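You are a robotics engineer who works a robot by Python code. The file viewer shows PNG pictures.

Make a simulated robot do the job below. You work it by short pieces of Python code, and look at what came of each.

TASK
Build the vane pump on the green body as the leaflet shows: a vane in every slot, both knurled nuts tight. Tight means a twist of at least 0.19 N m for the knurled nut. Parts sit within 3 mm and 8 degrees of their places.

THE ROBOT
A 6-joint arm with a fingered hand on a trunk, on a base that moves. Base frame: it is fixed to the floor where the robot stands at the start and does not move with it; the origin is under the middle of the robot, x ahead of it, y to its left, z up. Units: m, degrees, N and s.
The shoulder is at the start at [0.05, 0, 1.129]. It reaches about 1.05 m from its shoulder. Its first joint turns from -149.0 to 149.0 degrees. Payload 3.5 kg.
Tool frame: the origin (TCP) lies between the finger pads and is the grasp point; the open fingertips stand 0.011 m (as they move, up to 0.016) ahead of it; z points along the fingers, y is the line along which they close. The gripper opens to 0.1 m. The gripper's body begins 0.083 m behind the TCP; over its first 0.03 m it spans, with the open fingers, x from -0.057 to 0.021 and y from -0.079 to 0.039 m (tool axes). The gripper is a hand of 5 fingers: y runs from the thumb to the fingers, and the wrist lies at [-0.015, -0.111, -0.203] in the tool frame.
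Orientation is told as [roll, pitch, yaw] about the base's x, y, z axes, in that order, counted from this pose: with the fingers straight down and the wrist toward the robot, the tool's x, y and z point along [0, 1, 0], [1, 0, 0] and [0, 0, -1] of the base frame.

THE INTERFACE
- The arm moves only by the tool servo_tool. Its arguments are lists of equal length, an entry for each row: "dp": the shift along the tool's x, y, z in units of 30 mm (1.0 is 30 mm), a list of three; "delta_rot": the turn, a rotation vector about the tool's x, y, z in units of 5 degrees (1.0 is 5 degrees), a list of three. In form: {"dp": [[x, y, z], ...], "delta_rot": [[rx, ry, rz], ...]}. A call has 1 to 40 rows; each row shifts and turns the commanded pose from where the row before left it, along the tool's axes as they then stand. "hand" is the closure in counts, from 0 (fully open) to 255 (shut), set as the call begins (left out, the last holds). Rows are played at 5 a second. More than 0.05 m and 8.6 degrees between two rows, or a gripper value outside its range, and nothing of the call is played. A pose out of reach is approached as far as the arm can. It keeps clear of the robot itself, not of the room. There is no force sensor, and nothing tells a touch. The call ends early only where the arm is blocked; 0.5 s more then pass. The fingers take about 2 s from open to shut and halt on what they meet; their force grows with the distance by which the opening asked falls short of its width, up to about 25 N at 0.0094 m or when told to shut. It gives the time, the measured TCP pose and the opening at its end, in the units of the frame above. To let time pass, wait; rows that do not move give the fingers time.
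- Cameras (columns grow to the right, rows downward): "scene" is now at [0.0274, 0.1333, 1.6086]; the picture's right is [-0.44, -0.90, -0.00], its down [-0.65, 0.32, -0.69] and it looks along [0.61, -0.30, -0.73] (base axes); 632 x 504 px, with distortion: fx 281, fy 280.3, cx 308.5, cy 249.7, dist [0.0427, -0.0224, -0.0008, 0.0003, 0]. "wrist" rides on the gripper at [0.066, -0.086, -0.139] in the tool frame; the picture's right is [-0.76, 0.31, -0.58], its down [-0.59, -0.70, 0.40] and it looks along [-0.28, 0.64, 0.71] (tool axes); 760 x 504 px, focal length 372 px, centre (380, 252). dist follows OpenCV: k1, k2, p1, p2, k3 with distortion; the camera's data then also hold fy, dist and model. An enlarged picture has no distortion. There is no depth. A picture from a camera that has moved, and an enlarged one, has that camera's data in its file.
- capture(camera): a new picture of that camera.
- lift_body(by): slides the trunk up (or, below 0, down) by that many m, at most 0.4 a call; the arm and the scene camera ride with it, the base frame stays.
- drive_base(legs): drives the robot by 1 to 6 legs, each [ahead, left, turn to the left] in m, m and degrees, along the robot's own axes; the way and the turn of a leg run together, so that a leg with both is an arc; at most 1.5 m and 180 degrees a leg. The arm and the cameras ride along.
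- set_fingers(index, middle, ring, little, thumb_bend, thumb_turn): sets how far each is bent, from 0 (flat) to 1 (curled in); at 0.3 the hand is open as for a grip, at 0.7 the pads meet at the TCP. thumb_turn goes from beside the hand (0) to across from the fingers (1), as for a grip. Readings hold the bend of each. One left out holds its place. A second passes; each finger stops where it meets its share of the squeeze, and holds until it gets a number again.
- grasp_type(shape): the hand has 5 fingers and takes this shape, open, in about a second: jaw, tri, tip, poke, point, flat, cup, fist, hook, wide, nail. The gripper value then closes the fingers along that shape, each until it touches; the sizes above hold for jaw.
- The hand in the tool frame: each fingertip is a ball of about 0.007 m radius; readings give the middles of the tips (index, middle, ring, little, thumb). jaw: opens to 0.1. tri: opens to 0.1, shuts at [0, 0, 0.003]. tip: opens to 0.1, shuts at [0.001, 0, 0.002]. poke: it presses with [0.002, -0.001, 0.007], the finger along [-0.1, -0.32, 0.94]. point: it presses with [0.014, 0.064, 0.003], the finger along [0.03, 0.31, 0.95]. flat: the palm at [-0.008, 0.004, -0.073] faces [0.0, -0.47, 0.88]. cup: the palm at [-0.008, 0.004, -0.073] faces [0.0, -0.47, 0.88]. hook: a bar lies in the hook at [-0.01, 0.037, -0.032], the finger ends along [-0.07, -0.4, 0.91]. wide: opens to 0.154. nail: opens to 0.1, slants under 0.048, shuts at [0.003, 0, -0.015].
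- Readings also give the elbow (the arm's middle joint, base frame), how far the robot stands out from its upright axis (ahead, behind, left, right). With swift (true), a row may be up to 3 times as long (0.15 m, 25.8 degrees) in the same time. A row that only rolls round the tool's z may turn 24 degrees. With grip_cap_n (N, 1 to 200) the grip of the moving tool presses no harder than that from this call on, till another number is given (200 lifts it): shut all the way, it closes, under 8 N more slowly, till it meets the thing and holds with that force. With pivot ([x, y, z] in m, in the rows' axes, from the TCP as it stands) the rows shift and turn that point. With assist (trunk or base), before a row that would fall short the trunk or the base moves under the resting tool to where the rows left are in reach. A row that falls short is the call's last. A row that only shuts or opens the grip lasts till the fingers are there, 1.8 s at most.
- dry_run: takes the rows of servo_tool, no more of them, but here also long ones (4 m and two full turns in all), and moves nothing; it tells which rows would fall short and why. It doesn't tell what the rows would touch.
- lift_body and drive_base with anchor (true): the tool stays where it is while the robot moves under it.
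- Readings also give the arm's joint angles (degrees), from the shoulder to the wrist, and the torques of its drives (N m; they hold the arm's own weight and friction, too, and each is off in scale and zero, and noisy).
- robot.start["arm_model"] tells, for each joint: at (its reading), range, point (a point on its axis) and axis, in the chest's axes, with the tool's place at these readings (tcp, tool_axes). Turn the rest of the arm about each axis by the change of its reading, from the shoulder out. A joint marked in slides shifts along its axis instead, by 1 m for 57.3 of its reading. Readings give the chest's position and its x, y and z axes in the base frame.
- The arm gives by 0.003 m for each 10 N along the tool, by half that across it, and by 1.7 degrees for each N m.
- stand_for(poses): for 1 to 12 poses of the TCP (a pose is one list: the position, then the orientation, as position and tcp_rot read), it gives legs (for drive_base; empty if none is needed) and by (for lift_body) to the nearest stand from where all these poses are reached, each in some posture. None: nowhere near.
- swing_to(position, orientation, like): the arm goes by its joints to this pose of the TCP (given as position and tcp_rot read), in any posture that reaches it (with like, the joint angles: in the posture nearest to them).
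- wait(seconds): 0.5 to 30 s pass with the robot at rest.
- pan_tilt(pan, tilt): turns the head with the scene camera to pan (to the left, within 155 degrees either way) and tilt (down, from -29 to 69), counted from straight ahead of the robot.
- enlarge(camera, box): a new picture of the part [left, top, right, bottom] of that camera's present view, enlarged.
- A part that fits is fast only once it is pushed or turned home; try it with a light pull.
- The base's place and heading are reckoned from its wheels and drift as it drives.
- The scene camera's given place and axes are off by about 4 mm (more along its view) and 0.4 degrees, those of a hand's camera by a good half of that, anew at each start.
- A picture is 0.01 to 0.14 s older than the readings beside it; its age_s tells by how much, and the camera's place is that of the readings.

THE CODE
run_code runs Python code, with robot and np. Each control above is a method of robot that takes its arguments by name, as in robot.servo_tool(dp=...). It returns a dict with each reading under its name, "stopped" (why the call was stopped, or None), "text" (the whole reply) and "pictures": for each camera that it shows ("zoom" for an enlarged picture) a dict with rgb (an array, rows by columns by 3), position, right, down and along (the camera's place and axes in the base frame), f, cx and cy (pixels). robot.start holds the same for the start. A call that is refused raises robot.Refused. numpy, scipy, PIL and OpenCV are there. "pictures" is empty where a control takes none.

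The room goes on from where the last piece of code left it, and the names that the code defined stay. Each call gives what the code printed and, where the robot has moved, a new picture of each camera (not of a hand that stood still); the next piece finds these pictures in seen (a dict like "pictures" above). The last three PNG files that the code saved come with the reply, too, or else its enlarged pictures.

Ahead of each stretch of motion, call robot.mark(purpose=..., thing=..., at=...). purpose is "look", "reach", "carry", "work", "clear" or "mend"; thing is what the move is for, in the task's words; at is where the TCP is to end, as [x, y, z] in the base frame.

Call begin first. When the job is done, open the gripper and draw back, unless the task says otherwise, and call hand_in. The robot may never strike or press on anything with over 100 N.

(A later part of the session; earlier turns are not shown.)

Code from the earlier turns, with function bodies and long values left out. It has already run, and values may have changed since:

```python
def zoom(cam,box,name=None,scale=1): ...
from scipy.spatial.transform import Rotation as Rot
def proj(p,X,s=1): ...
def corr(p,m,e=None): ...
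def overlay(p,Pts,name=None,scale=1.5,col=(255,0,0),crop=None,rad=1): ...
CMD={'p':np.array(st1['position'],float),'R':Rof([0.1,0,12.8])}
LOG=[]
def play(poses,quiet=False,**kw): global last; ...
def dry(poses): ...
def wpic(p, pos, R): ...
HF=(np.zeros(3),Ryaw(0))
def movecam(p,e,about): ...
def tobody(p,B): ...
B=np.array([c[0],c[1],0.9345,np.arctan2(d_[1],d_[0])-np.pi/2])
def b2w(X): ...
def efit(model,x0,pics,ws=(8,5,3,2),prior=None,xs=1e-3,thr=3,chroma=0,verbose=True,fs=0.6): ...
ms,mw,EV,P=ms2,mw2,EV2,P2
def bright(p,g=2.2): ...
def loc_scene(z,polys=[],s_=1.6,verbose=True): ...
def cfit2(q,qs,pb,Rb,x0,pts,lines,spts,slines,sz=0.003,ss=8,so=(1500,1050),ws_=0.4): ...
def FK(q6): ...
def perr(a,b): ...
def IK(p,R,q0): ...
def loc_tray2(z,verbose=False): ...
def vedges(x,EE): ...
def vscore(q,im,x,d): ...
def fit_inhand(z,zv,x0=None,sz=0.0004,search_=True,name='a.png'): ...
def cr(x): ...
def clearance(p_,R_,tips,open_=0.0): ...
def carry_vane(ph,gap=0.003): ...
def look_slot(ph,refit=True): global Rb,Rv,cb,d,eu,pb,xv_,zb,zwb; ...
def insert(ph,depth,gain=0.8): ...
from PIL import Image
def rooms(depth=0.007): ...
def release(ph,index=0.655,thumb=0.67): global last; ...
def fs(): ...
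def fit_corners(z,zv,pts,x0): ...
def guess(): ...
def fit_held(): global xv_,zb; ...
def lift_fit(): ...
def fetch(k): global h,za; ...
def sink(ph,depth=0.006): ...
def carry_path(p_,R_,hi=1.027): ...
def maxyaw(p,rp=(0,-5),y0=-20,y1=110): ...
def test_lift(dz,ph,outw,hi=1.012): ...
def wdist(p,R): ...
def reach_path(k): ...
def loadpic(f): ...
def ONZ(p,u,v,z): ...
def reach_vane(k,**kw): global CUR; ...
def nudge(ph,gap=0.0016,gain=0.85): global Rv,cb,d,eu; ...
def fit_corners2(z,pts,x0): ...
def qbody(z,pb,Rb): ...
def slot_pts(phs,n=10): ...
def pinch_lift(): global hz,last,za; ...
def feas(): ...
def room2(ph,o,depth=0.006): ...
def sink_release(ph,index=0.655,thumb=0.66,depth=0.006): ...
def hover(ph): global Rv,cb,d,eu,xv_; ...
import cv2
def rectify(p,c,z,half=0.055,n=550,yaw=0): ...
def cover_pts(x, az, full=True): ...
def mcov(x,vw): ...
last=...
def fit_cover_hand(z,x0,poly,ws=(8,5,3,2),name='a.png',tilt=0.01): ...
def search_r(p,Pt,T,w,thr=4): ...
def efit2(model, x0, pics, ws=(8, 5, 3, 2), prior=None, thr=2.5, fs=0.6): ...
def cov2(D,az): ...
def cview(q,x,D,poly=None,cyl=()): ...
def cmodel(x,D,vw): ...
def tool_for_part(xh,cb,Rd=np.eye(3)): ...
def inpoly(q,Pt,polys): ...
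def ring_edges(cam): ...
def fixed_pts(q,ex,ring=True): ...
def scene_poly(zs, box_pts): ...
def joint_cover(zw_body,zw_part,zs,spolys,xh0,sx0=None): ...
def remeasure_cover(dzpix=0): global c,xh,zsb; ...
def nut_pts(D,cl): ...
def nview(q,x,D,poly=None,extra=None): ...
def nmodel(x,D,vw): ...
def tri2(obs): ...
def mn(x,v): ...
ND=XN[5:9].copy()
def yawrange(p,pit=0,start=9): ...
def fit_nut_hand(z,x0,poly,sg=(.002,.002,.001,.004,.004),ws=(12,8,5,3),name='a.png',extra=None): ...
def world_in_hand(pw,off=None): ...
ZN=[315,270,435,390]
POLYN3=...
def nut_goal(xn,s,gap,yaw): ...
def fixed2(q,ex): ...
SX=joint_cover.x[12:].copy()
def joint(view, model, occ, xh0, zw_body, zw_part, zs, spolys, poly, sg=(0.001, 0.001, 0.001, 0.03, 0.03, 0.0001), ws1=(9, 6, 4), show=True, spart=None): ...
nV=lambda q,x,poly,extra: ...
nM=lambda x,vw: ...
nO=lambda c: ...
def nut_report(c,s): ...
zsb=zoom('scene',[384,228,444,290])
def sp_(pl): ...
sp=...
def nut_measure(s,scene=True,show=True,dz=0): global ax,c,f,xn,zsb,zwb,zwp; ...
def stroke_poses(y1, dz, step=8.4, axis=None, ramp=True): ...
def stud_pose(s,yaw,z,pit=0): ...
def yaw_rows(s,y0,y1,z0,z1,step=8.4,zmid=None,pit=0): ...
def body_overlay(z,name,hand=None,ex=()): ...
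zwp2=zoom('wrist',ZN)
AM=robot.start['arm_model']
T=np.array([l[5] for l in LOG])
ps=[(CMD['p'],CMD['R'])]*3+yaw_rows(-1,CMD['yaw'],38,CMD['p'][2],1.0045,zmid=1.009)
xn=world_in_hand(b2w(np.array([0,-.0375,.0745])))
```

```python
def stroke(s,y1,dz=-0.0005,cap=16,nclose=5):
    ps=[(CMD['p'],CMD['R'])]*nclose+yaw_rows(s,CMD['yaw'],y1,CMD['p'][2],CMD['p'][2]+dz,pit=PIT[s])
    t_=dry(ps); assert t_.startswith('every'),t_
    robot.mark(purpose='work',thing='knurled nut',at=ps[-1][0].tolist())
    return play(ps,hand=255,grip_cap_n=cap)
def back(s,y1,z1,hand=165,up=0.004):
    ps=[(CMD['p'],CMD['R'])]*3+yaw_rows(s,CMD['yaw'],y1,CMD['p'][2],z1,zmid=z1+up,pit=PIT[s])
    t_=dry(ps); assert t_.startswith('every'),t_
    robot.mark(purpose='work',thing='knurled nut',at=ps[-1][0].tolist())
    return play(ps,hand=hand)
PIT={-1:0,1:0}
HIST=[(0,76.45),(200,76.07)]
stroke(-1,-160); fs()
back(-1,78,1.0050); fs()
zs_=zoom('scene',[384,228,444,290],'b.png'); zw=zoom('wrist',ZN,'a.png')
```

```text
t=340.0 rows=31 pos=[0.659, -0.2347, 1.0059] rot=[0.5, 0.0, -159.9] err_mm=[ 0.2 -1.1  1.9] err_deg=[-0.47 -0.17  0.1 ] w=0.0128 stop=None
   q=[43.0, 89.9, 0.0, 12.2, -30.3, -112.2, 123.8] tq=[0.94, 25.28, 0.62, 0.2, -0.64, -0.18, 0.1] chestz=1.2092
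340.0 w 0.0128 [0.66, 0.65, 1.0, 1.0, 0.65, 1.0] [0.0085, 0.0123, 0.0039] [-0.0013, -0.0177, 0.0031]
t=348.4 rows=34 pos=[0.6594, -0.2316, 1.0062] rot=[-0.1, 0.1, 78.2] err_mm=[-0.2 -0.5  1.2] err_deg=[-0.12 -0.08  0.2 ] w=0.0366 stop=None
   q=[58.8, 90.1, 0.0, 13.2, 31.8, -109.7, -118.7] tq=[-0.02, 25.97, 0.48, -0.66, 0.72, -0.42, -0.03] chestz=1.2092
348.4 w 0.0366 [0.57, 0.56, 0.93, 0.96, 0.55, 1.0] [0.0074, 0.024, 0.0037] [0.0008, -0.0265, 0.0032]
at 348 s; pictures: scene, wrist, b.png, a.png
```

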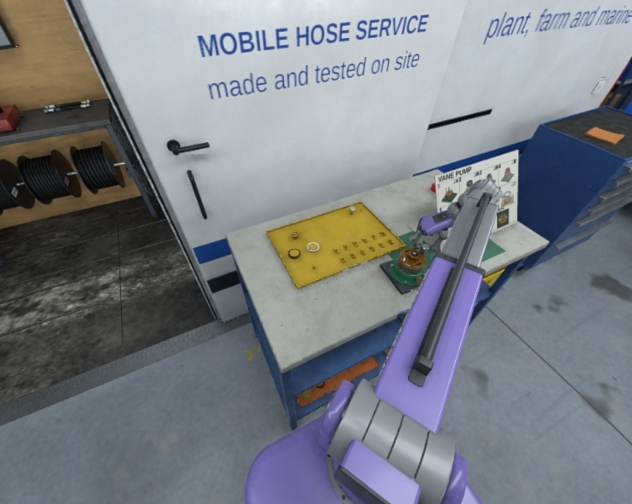

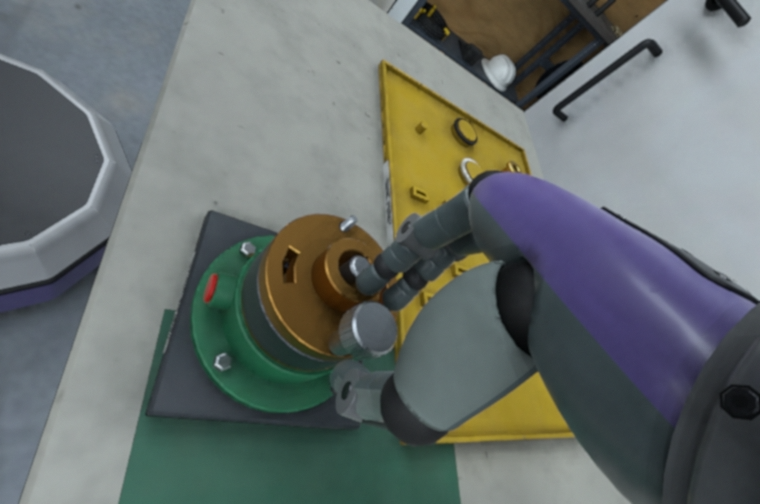

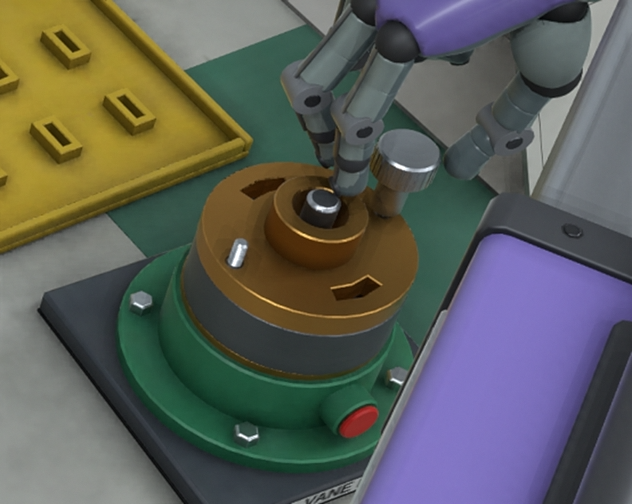

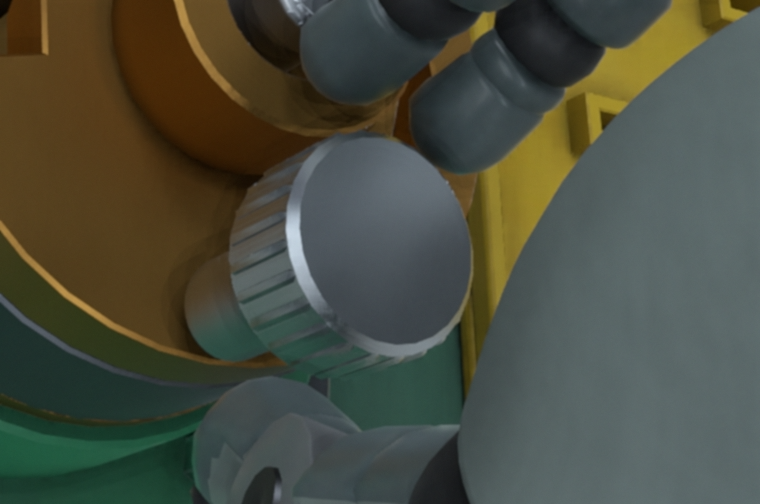

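```python
def nut_z_scene(z,s,z0,polys,xy=(0.0001,0.0),name='b.png'):
    qs0=tobody(corr(z,ms),B); x=np.r_[z0,SX]; X0=x.copy()
    for ws in ((8,5,3),(3,2)):
        c=np.r_[xy[0],s*.0375+xy[1],x[0],0,0,0]
        qs=movecam(qs0,x[1:],np.zeros(3)); Ps,Ts,rs=fixed2(qs,nO(c)); mk=~inpoly(qs,Ps,polys); Ps,Ts,rs=Ps[mk],Ts[mk],rs[mk]
        vs=nV(qs,c,None,lambda Pt:~inpoly(qs,Pt,polys))
        def mdl(x,k):
            q=movecam(qs0,x[1:],np.zeros(3))
            if k==0: return q,Ps,Ts,rs
            return nM(np.r_[c[:2],x[0],0,0,0],(q,)+tuple(vs[1:]))
        x=efit2(mdl,x,[0,1],ws=ws,prior=lambda x:(x-X0)/np.r_[.005,[.001]*3,[.002]*3],thr=1.5)
    print('nut top z %.2f'%(x[0]*1e3),efit.n,'med %.2f'%efit.med)
    if name: overlay(bright(mdl(x,0)[0]),[Ps,mdl(x,1)[1]],name,scale=1.8)
    return x[0]
print(sp)
nut_z_scene(zsb,-1,0.076,[np.array(s_)+[0,3] for s_ in sp],name=None)
sp78=[[(280,0),(632,0),(632,504),(330,504),(440,300),(485,200),(442,185),(442,125),(375,120),(372,200),(330,200),(280,110)]]
nut_z_scene(zs_,-1,0.0755,[np.array(a) for a in sp78])
```

```text
[[array([578.9559, 202.6425]), array([510.3019, 346.8271]), array([407.3194, 585.765 ]), array([732.7457, 585.7511]), array([ 732.7377, -106.3185]), array([ 578.9543, -106.3125])], [array([345.5319,  17.2778]), array([348.2775, 154.5917]), array([386.7239, 157.3364]), array([394.9625, 120.2611]), array([407.3202,  99.6635]), array([414.1858,  17.2751])], [array([437.528 , 147.7223]), array([441.6473, 187.5435]), array([475.9744, 184.7958]), array([578.9553,  99.6567]), array([551.4936,  72.195 ]), array([469.1089, 120.2582])]]
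nut top z 76.09 [261, 65] med 0.19
nut top z 75.57 [210, 71] med 0.21
at 348 s; pictures: b.png
```

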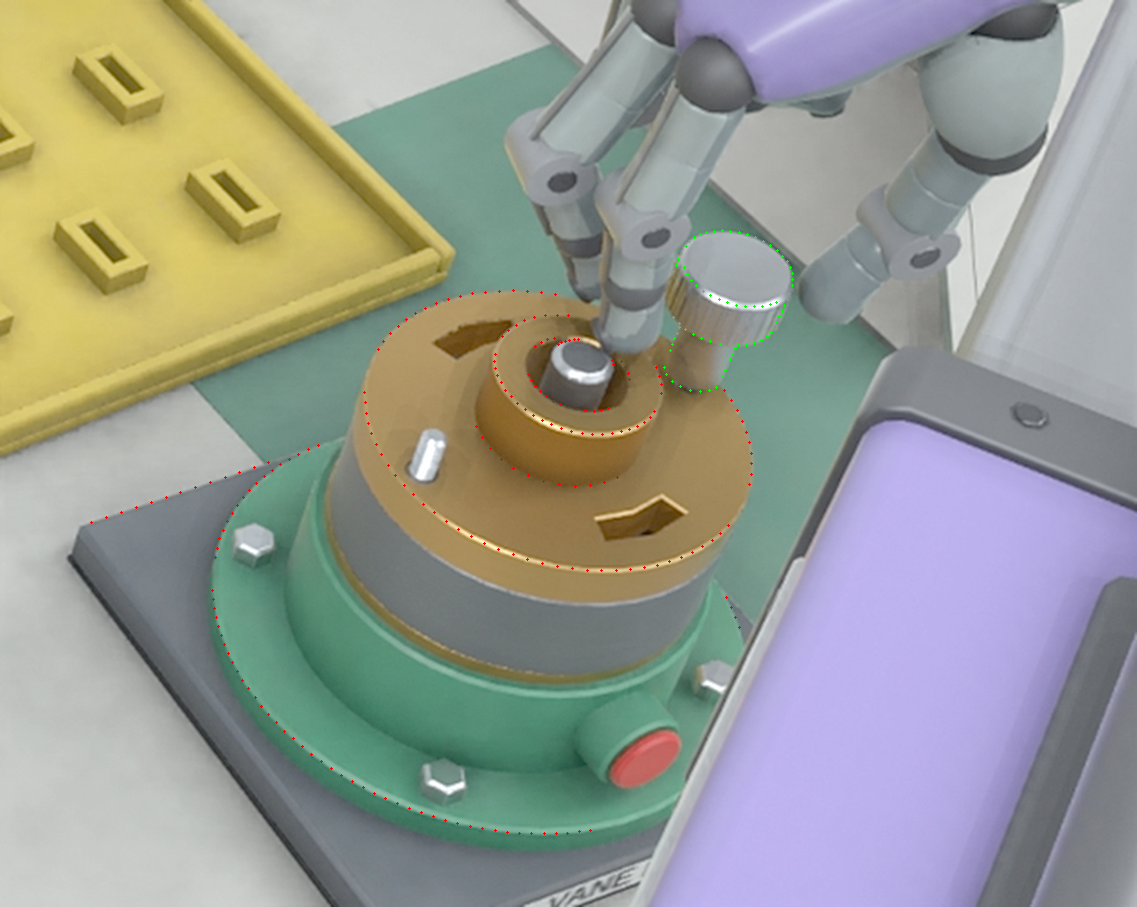

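```python
SP78=[np.array(a) for a in sp78]
HIST.append((398,75.57)); zt=0.07557
for k in range(2):
    stroke(-1,-160,dz=-0.0006); fs()
    back(-1,78,B[2]+zt-0.00066-0.003-0.0012)
    zs_=zoom('scene',[384,228,444,290]); zt=nut_z_scene(zs_,-1,zt-0.0006,SP78); HIST.append((HIST[-1][0]+238,round(zt*1e3,2)))
print(HIST)
```

```text
t=356.9 rows=36 pos=[0.6589, -0.2324, 1.0057] rot=[0.2, -0.1, -160.1] err_mm=[0.1 1.2 1.3] err_deg=[-0.22  0.03 -0.1 ] w=0.0151 stop=None
   q=[43.1, 90.0, 0.0, 12.2, -30.2, -112.3, 123.8] tq=[-0.22, 27.41, 0.66, 1.62, -0.79, 0.22, 0.06] chestz=1.2092
356.9 w 0.0151 [0.66, 0.66, 1.0, 1.0, 0.6, 1.0] [0.0089, 0.0118, 0.0026] [-0.0004, -0.019, 0.0019]
t=365.1 rows=34 pos=[0.659, -0.2324, 1.007] rot=[0.0, 0.1, 78.0] err_mm=[-0.6 -1.3  2.5] err_deg=[-0.1   0.02 -0.  ] w=0.0362 stop=None
   q=[58.9, 90.0, 0.0, 13.2, 31.9, -109.6, -118.5] tq=[-0.41, 26.17, 0.03, -0.66, 0.68, -0.57, 0.02] chestz=1.2092
nut top z 74.90 [210, 70] med 0.20
t=374.0 rows=36 pos=[0.6584, -0.2341, 1.0072] rot=[0.1, 0.1, -160.1] err_mm=[-0.4 -0.5  3.3] err_deg=[-0.06 -0.13 -0.1 ] w=0.0139 stop=None
   q=[43.1, 90.0, 0.0, 12.2, -30.1, -112.4, 123.6] tq=[0.05, 26.2, 0.5, -0.42, -0.69, -0.32, 0.03] chestz=1.2092
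374.0 w 0.0139 [0.66, 0.65, 1.0, 1.0, 0.65, 1.0] [0.0083, 0.0116, 0.003] [-0.0019, -0.0181, 0.0028]
t=382.4 rows=34 pos=[0.661, -0.2325, 1.0051] rot=[-0.2, 0.0, 77.9] err_mm=[ 1.4 -1.4  1.2] err_deg=[-0.04 -0.2  -0.1 ] w=0.0355 stop=None
   q=[58.9, 90.0, 0.0, 13.2, 32.0, -109.4, -118.6] tq=[0.12, 25.14, 0.28, -1.52, 0.75, -0.54, 0.04] chestz=1.2092
nut top z 74.18 [208, 68] med 0.19
[(0, 76.45), (200, 76.07), (398, 75.57), (636, np.float64(74.9)), (874, np.float64(74.18))]
at 382 s; pictures: scene, wrist, b.png
```

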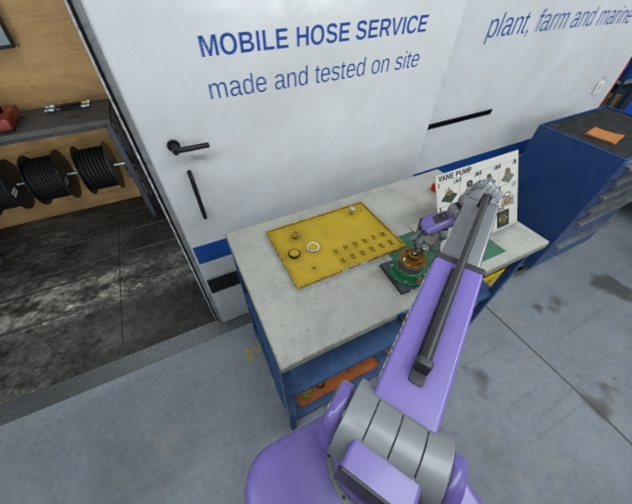

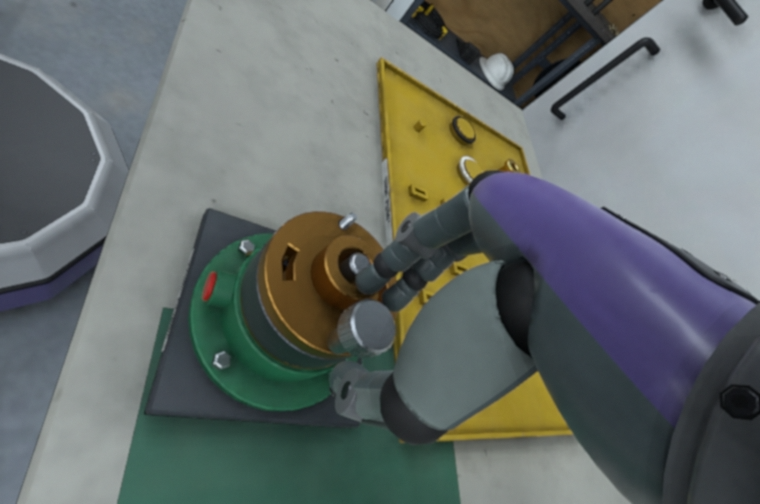

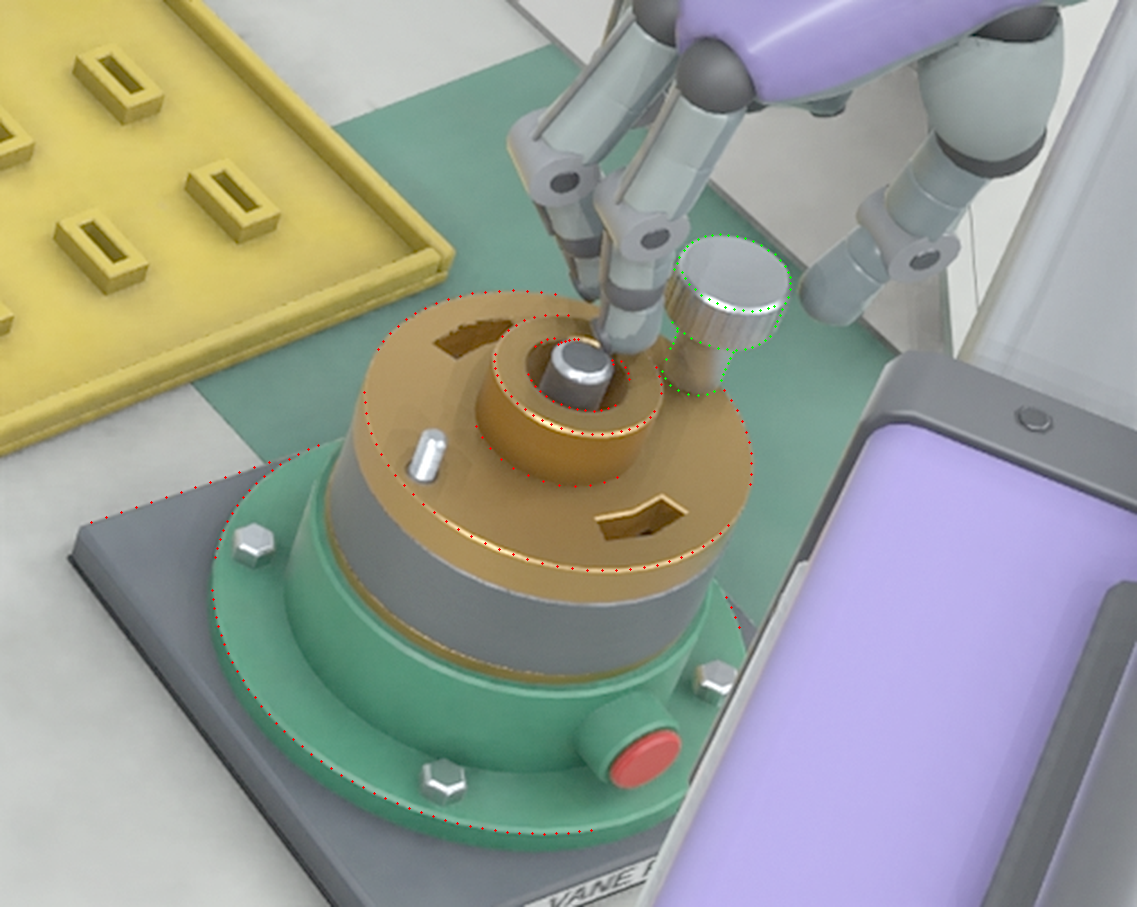

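```python
def more(s,y1,dz=None,**kw):
    dz=(y1-CMD['yaw'])/360*0.001 if dz is None else dz
    ps=yaw_rows(s,CMD['yaw'],y1,CMD['p'][2],CMD['p'][2]+dz,pit=PIT[s])
    t_=dry(ps); assert t_.startswith('every'),t_
    robot.mark(purpose='work',thing='knurled nut',at=ps[-1][0].tolist())
    r=play(ps,**kw); print('   tips',r['fingertips'][0],r['fingertips'][1],r['fingertips'][4]); return r
r=stroke(-1,-70,dz=-0.0004,cap=18,nclose=6); print('   tips',r['fingertips'][0],r['fingertips'][1],r['fingertips'][4])
KN=[zoom('wrist',ZN)]
for y in (-115,-160):
    if abs(last['joint torques'][6])>0.2: break
    more(-1,y); KN.append(zoom('wrist',ZN))
Image.fromarray(np.hstack([k['rgb'][100:400,170:500] for k in KN])).resize((int(330*len(KN)*1.5),450),Image.LANCZOS).save('a.png')
```

```text
t=388.6 rows=26 pos=[0.6591, -0.2352, 1.0062] rot=[0.2, -0.3, -70.3] err_mm=[-1.8 -1.5  2.7] err_deg=[-0.21 -0.29 -0.3 ] w=0.0124 stop=None
   q=[46.7, 89.8, 0.0, 3.5, -24.3, -60.4, 43.0] tq=[-1.42, 23.05, 0.39, 3.01, -0.33, 1.84, 0.25] chestz=1.2092
   tips [0.0088, 0.0119, 0.0028] [-0.0089, 0.0123, 0.0031] [-0.0009, -0.0192, 0.0031]
at 389 s; pictures: scene, wrist, a.png
```

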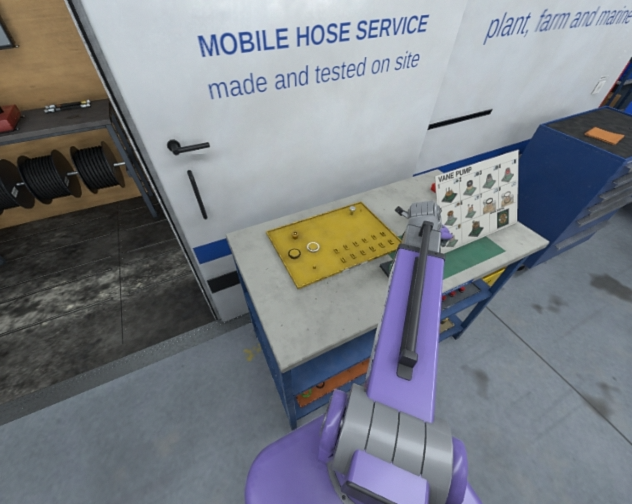

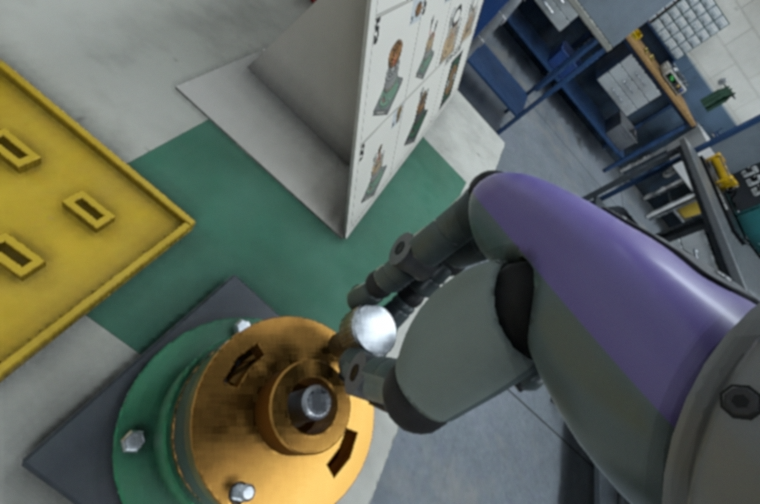

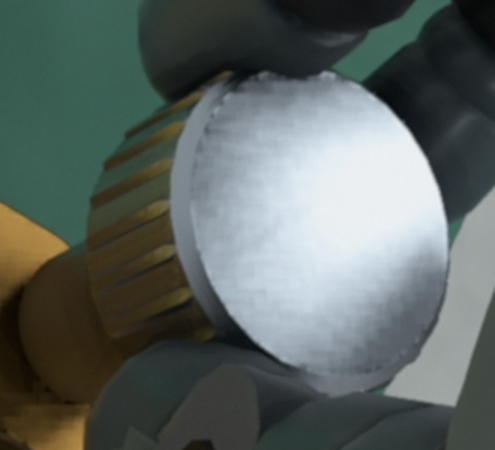

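```python
def fk(q):
    at=np.array(AM['at']); P_=np.array(AM['point'],float); A_=np.array(AM['axis'],float); R=np.eye(3); t=np.zeros(3); pts=[];axs=[];fr=[]
    for i in range(7):
        p=R@P_[i]+t; a=R@A_[i]; pts.append(p); axs.append(a); d=q[i]-at[i]
        if AM['slides'][i]: t=t+a*d/57.3
        elif np.linalg.norm(a)>0:
            Q=Rot.from_rotvec(a/np.linalg.norm(a)*np.radians(d)).as_matrix(); R=Q@R; t=Q@(t-p)+p
        fr.append((R.copy(),t.copy()))
    return np.array(pts),np.array(axs),fr,R@np.array(AM['tcp'])+t,R@np.array(AM['tool_axes']).T
JI=[0,1,3,4,5,6]
def greg(q):
    pts,axs,fr,tcp,Rt=fk(q); Y=np.zeros((7,7*4)); g=np.array([0,0,9.81])
    for l in range(7):
        R,t=fr[l]
        for j in range(l+1):
            if AM['slides'][j]: Y[j,4*l]=axs[j]@g
            else:
                Y[j,4*l]=axs[j]@np.cross(t-pts[j],g)
                for k in range(3): Y[j,4*l+1+k]=axs[j]@np.cross(R[:,k],g)
    return Y
free=[l for l in LOG[:106]]
print(len(LOG))
GM={}
for j in JI:
    Y=np.array([np.r_[greg(l[4])[j],1] for l in free]); t_=np.array([l[5][j] for l in free]); w=np.ones(len(t_))
    for it in range(6):
        co=np.linalg.lstsq(np.vstack([Y*w[:,None],1e-3*np.eye(Y.shape[1])]),np.r_[t_*w,np.zeros(Y.shape[1])],rcond=None)[0]; r=t_-Y@co; s_=1.48*np.median(abs(r)); w=1/np.sqrt(1+(r/(2*s_))**2)
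    GM[j]=(co,s_); print(j,round(s_,3))
def wrench(q,tq,pr=True):
    pts,axs,fr,tcp,Rt=fk(q); Y=greg(q)
    d=np.array([tq[j]-np.r_[Y[j],1]@GM[j][0] for j in JI]); sg=np.array([GM[j][1] for j in JI])
    J=np.array([np.r_[axs[j],0,0,0] if AM['slides'][j] else np.r_[np.cross(axs[j],tcp-pts[j]),axs[j]] for j in JI])
    ps_=np.array([20,20,20,.15,.15,2.]); A=np.vstack([J/sg[:,None],np.diag(1/ps_)]); C=np.linalg.inv(A.T@A); w=C@A.T@np.r_[d/sg,np.zeros(6)]
    if pr: print('F',w[:3].round(1),'M',w[3:].round(2),'sd Mz %.2f'%np.sqrt(C[5,5]),'resid',d.round(2))
    return w
for l in LOG[106:]:
    print(l[3][2],end=' '); wrench(l[4],l[5])
```

```text
120
0 0.317
1 0.496
3 0.324
4 0.085
5 0.088
6 0.058
37.9 F [-0.  -0.3 -1. ] M [-0.02 -0.08 -0.06] sd Mz 0.08 resid [ 0.28 -0.66  0.25 -0.07  0.16 -0.01]
37.9 F [ 0.9 -0.1 -1.6] M [-0.06  0.07 -0.  ] sd Mz 0.08 resid [-0.54 -0.7   0.53 -0.14  0.16 -0.04]
-159.8 F [-2.5  0.5  5.3] M [ 0.03 -0.02 -0.03] sd Mz 0.08 resid [ 1.15  2.98 -2.15 -0.75 -0.75  0.05]
38.1 F [ 0.   0.6 -0.9] M [-0.12  0.07  0.01] sd Mz 0.07 resid [-0.44 -0.38 -0.62 -0.18 -0.04 -0.04]
-112.3 F [-2.2  0.5  0.6] M [ 0.05  0.19 -0.15] sd Mz 0.08 resid [ 0.94 -0.26 -1.84 -0.4  -0.74 -0.06]
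-162.0 F [-3.2  4.5 -0.1] M [ 0.1   0.31 -0.06] sd Mz 0.08 resid [-0.3  -1.93 -5.12  0.03 -1.6  -0.16]
37.9 F [-0.8 -0.3 -2.2] M [ 0.17 -0.2   0.08] sd Mz 0.07 resid [ 0.8  -1.96 -0.04 -0.08 -0.13 -0.06]
-159.9 F [-0.1 -1.3 -0.1] M [-0.04 -0.09 -0.06] sd Mz 0.08 resid [ 0.63  0.31  0.73 -0.15  0.29  0.13]
78.2 F [ 0.2  0.4 -0.3] M [ 0.03 -0.05 -0.01] sd Mz 0.08 resid [-0.15 -0.34 -0.22  0.12 -0.01 -0.01]
-160.1 F [ 1.8 -1.5  2.6] M [-0.19 -0.11  0.15] sd Mz 0.08 resid [-0.53  2.45  2.11 -0.3   0.7   0.09]
78.0 F [0.4 0.6 0.1] M [0.05 0.09 0.04] sd Mz 0.08 resid [-0.54 -0.12 -0.18  0.08 -0.16  0.04]
-160.1 F [ 0.2 -0.1  1.6] M [-0.14 -0.06  0.08] sd Mz 0.08 resid [-0.26  1.25  0.07 -0.21  0.16  0.05]
77.9 F [-0.3  1.1 -1.1] M [ 0.09 -0.1  -0.09] sd Mz 0.08 resid [-0.01 -1.17 -1.04  0.14 -0.13  0.06]
-70.3 F [ 4.1 -1.   2.9] M [-0.09  0.14 -0.23] sd Mz 0.10 resid [-1.69  2.43  3.58  0.08  0.96  0.27]
at 389 s; pictures: none, as the robot has not moved
```

```python
def knurl(z,x=None,fit=True):
    x=np.r_[-0.0013,-0.0008,0.003,0,0,0] if x is None else x
    if fit:
        q=wpic(z,*HF); x0=x.copy()
        for ws in ((12,8,5,3),(4,3)):
            vw=nview(q,x,ND,POLYN3,None); x=efit2(lambda x,v:nmodel(x,ND,v),x,[vw],ws=ws,prior=lambda x:(x-x0)/np.r_[.002,.002,.001,.004,.004,1e-4],thr=1.2)
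    q=wpic(z,*HF); cam=np.array(q['position']); a0=np.degrees(np.arctan2(cam[1],cam[0]))
    A=np.radians(np.arange(a0-75,a0+75,0.25)); Z=np.linspace(0,-0.0127,60)
    Pt=np.array([[x[0]+ND[0]*np.cos(a),x[1]+ND[0]*np.sin(a),x[2]+zz] for zz in Z for a in A])
    uv=proj(q,Pt).reshape(len(Z),len(A),2).astype(np.float32)
    return cv2.remap(bright(q)['rgb'],uv[...,0],uv[...,1],cv2.INTER_CUBIC),x
def kshow(zs,name='a.png'):
    ims=[knurl(z) for z in zs]; print([ (i[1][:3]*1e3).round(1) for i in ims])
    im=np.vstack([np.vstack([i[0],np.full((3,600,3),255,np.uint8)]) for i in ims]); im=cv2.resize(im,None,fx=2,fy=2,interpolation=cv2.INTER_CUBIC)
    for k in range(0,1200,120): cv2.line(im,(k,0),(k,8),(255,0,0),1)
    Image.fromarray(im).save(name)
r=more(-1,-92); KN.append(zoom('wrist',ZN)); wrench(r['joint angles'],r['joint torques'])
kshow(KN); body_overlay(zoom('wrist',[100,270,450,504]),'b.png')
```

```text
t=390.0 rows=5 pos=[0.6586, -0.2354, 1.0062] rot=[0.5, -0.1, -92.0] err_mm=[-1.9 -1.4  2.8] err_deg=[-0.12 -0.5   0.  ] w=0.0123 stop=None
   q=[43.5, 89.9, 0.0, 5.1, -33.6, -72.7, 66.8] tq=[-2.1, 24.78, 0.29, 4.02, -0.39, 2.04, 0.32] chestz=1.2092
   tips [0.0088, 0.0119, 0.0028] [-0.0089, 0.0123, 0.0031] [0.0, -0.0192, 0.0029]
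F [ 5.6 -1.   3.4] M [-0.11 -0.12 -0.04] sd Mz 0.08 resid [-2.37  3.09  4.55  0.31  1.51  0.35]
[array([-2.4, -0.6,  1.1]), array([-2.5, -0.2,  1.8])]
at 390 s; pictures: scene, wrist, a.png, b.png
```

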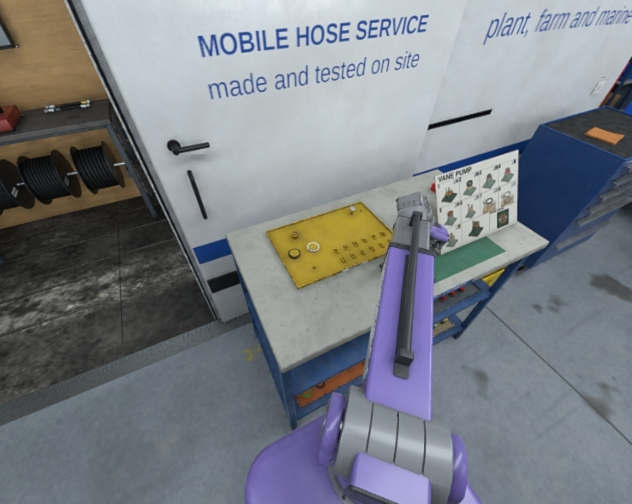

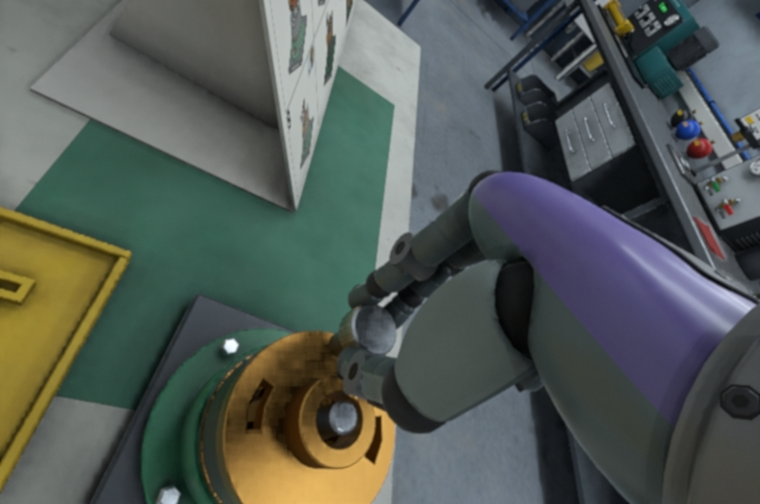

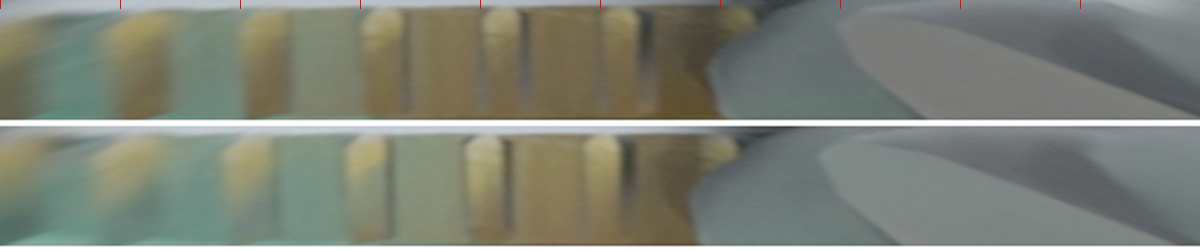

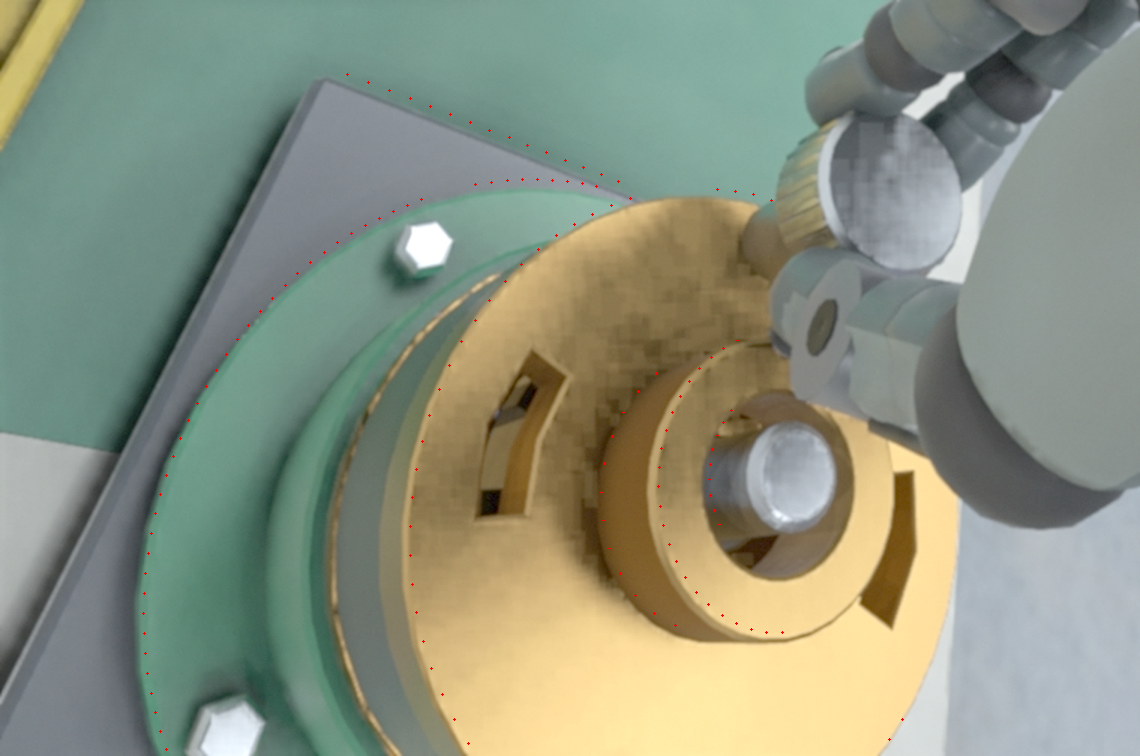

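```python
r=more(-1,-160); KN.append(zoom('wrist',ZN)); wrench(r['joint angles'],r['joint torques'])
XK=np.r_[-0.0022,-0.0005,0.0017,0,0,0]
def kshow(zs,name='a.png',x=None):
    ims=[knurl(z,XK if x is None else x,fit=False) for z in zs]
    im=np.vstack([np.vstack([i[0],np.full((3,600,3),255,np.uint8)]) for i in ims]); im=cv2.resize(im,None,fx=2,fy=2,interpolation=cv2.INTER_CUBIC)
    for k in range(0,1200,120): cv2.line(im,(k,0),(k,8),(255,0,0),1)
    Image.fromarray(im).save(name)
kshow(KN); body_overlay(zoom('wrist',[100,270,450,504]),'b.png')
```

```text
t=392.7 rows=11 pos=[0.6584, -0.2343, 1.0062] rot=[0.2, -0.1, -159.7] err_mm=[-0.4 -0.7  3. ] err_deg=[-0.22  0.02  0.3 ] w=0.0123 stop=None
   q=[43.0, 89.9, 0.0, 12.2, -30.3, -112.3, 123.5] tq=[0.28, 25.99, 0.17, 0.83, -0.64, -0.19, 0.02] chestz=1.2092
   tips [0.0074, 0.0113, 0.0032] [-0.009, 0.0131, 0.0034] [-0.0009, -0.0181, 0.0034]
F [ 0.9 -1.1  1.1] M [-0.02 -0.01  0.01] sd Mz 0.08 resid [-0.03  1.04  1.36 -0.15  0.28  0.04]
at 393 s; pictures: scene, wrist, a.png, b.png
```

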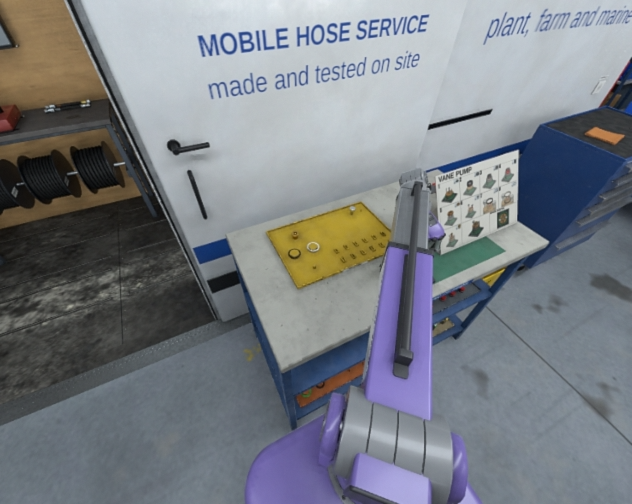

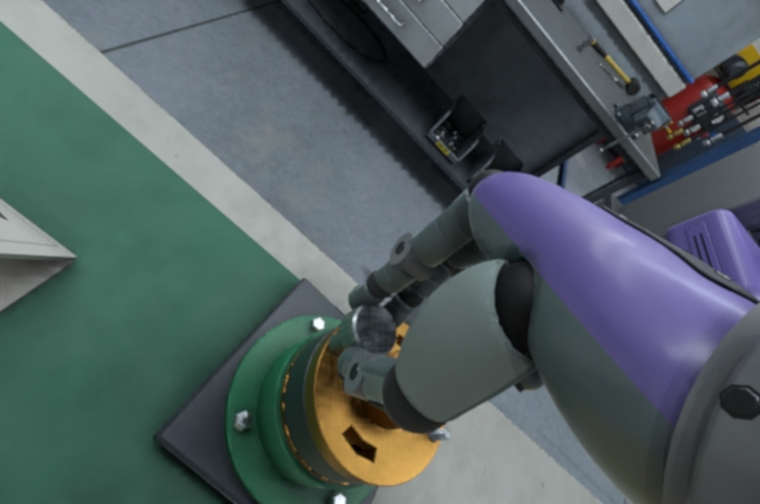

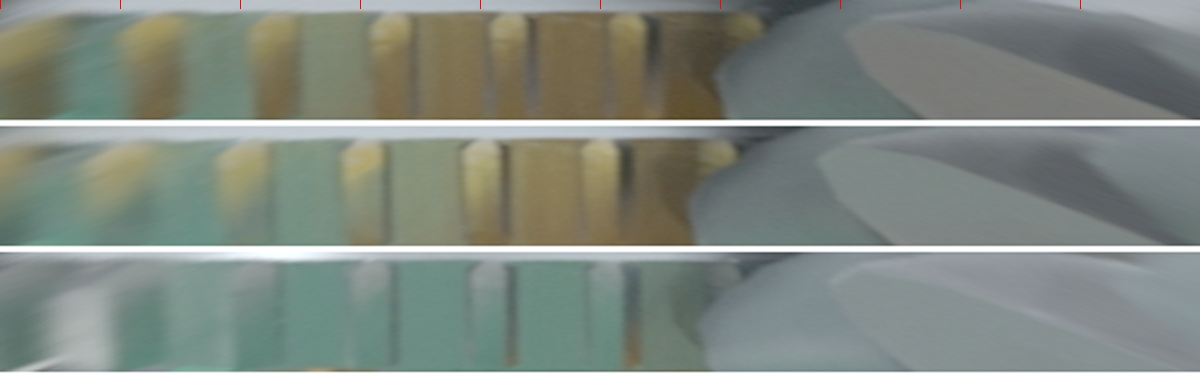

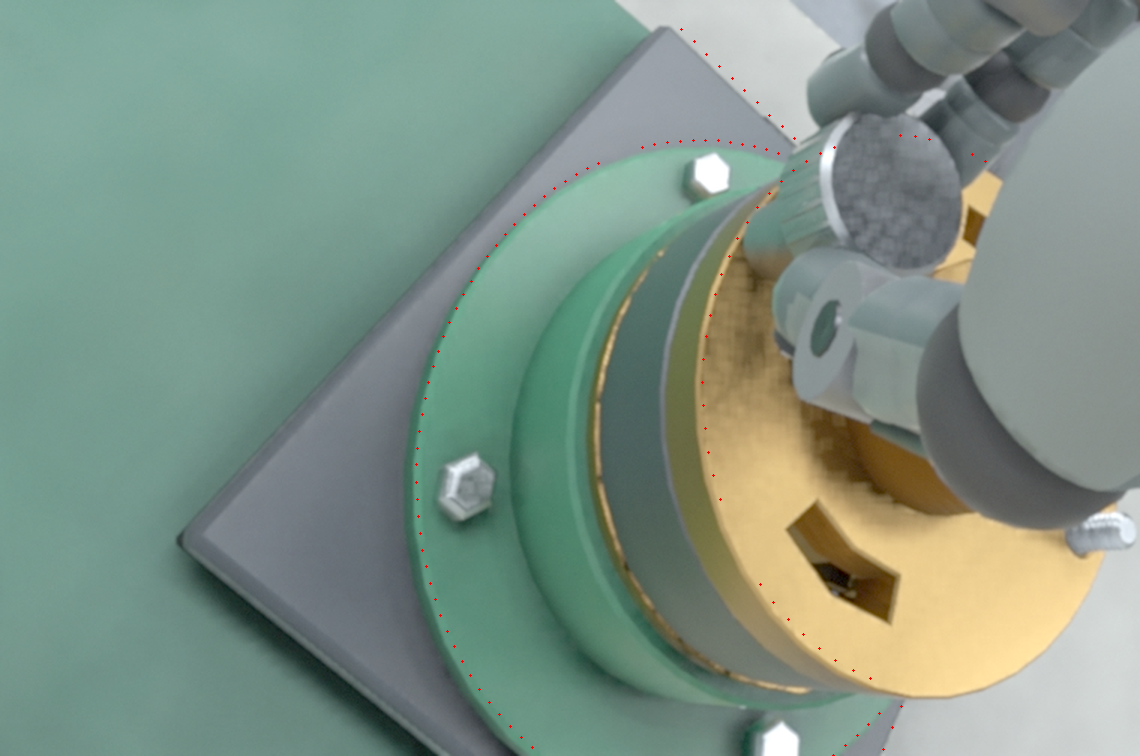

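```python
back(-1,58,1.0026); fs()
zs_=zoom('scene',[384,228,444,290],'a.png')
SP58=[np.array([(280,0),(632,0),(632,504),(350,504),(460,300),(500,200),(440,190),(442,125),(372,120),(368,190),(315,190),(280,110)])]
zt=nut_z_scene(zs_,-1,0.0735,SP58); HIST.append((HIST[-1][0]+238,round(zt*1e3,2)))
```

```text
t=400.3 rows=31 pos=[0.6621, -0.2326, 1.0052] rot=[-0.3, 0.0, 57.9] err_mm=[ 2.  -1.5  2.6] err_deg=[-0.16 -0.25 -0.1 ] w=0.0359 stop=None
   q=[60.6, 89.9, 0.0, 11.4, 35.9, -99.1, -102.9] tq=[-0.67, 24.32, 0.74, -0.84, 0.74, -0.21, 0.0] chestz=1.2092
400.3 w 0.0359 [0.55, 0.56, 0.94, 0.96, 0.55, 1.0] [0.0087, 0.0245, 0.0026] [0.0, -0.0248, 0.0032]
nut top z 73.57 [224, 74] med 0.19
at 400 s; pictures: scene, wrist, a.png, b.png
```

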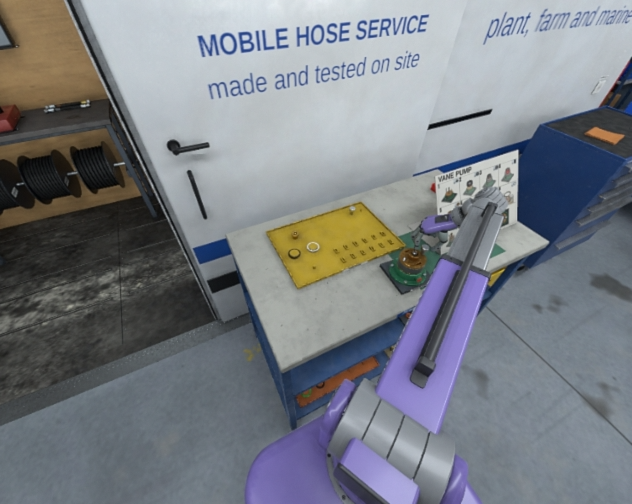

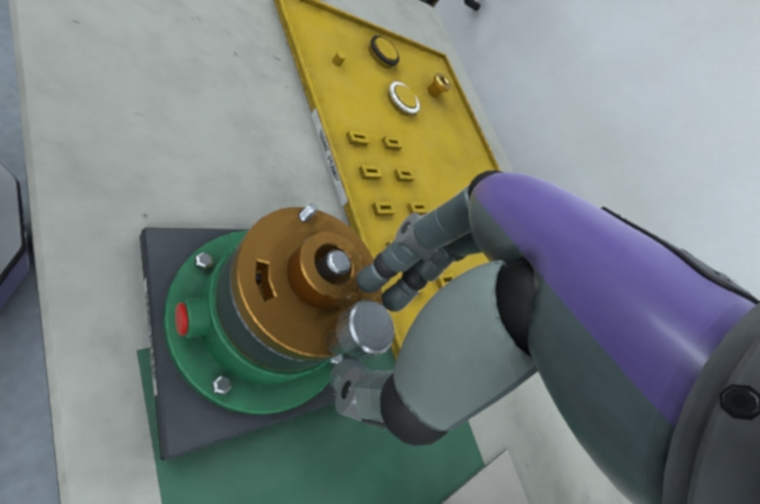

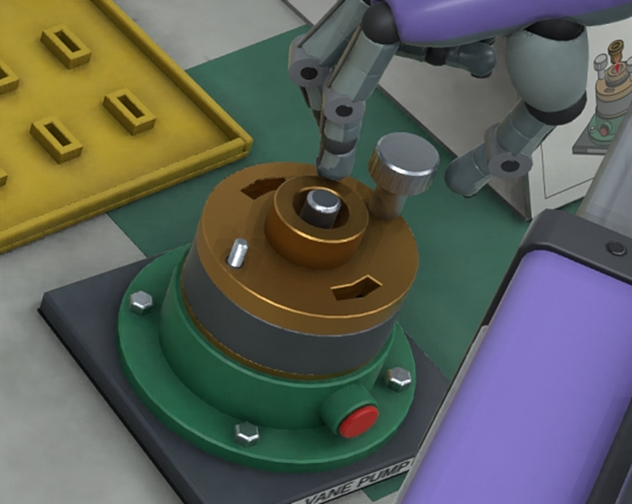

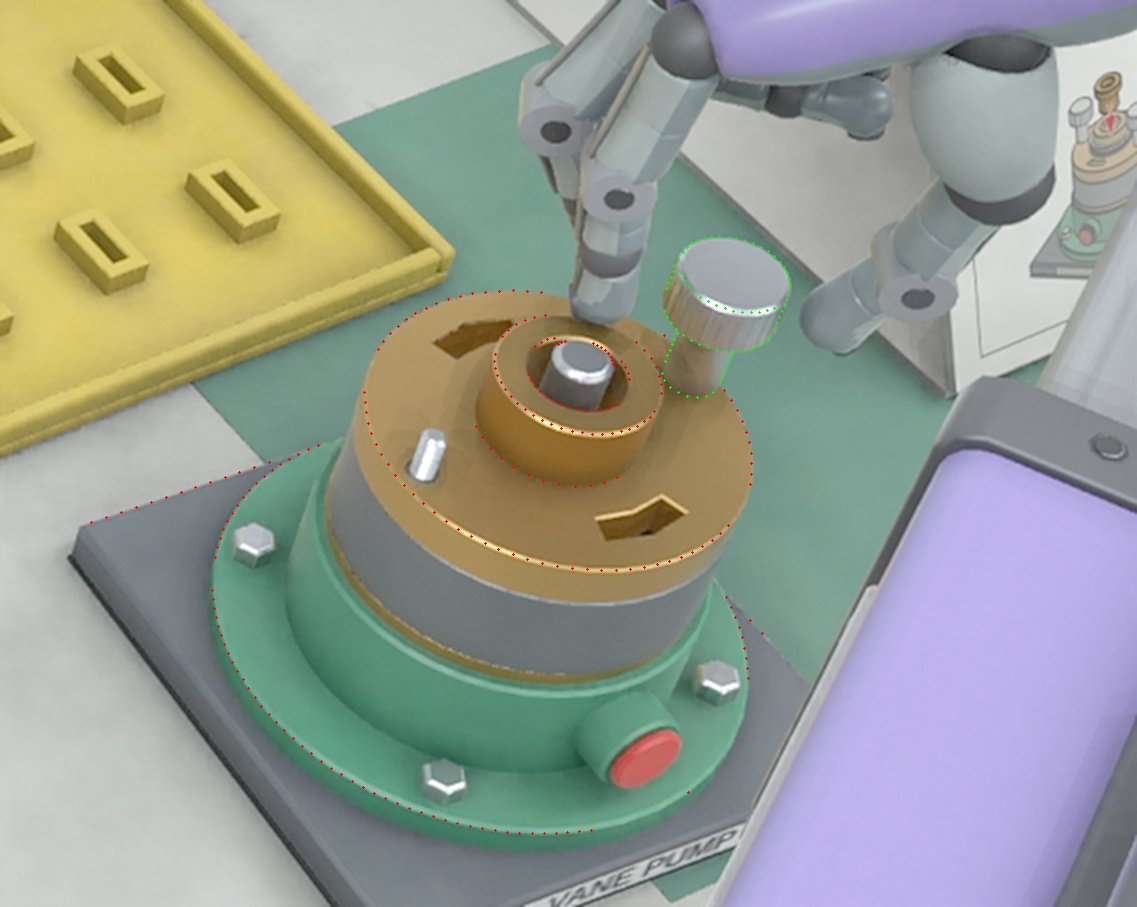

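```python
r=stroke(-1,21,dz=-0.0001,cap=22,nclose=7); w_=wrench(r['joint angles'],r['joint torques']); KN=[zoom('wrist',ZN)]
if w_[5]>-0.15:
    r=more(-1,-16); w_=wrench(r['joint angles'],r['joint torques']); KN.append(zoom('wrist',ZN))
kshow(KN); body_overlay(zoom('wrist',[75,220,425,504]),'b.png')
```

```text
t=404.3 rows=14 pos=[0.661, -0.2344, 1.0058] rot=[-0.2, 0.3, 20.8] err_mm=[ 0.  -2.9  3.3] err_deg=[-0.29  0.21 -0.2 ] w=0.0123 stop=None
   q=[61.1, 89.9, 0.0, 7.3, 35.0, -77.4, -73.3] tq=[-0.96, 23.95, 0.3, -1.65, 1.24, 0.15, 0.0] chestz=1.2092
F [0.8 1.7 0.7] M [-0.04  0.03  0.03] sd Mz 0.08 resid [-1.18  0.31 -1.12  0.33 -0.25  0.02]
t=406.0 rows=7 pos=[0.6608, -0.2347, 1.0053] rot=[-0.3, -0.2, -15.9] err_mm=[-0.6 -2.3  2.9] err_deg=[-0.34 -0.11  0.1 ] w=0.0129 stop=None
   q=[57.3, 89.8, 0.0, 3.9, 19.8, -57.6, -34.6] tq=[-1.68, 22.98, 0.29, 2.65, 1.34, 1.64, 0.19] chestz=1.2092
   tips [0.0085, 0.013, 0.0038] [-0.0088, 0.0123, 0.0039] [-0.0006, -0.0184, 0.0029]
F [ 4.8 -0.7  1.9] M [ 0.06  0.01 -0.06] sd Mz 0.10 resid [-2.    1.85  3.22  0.89  0.67  0.21]
at 406 s; pictures: scene, wrist, a.png, b.png
```

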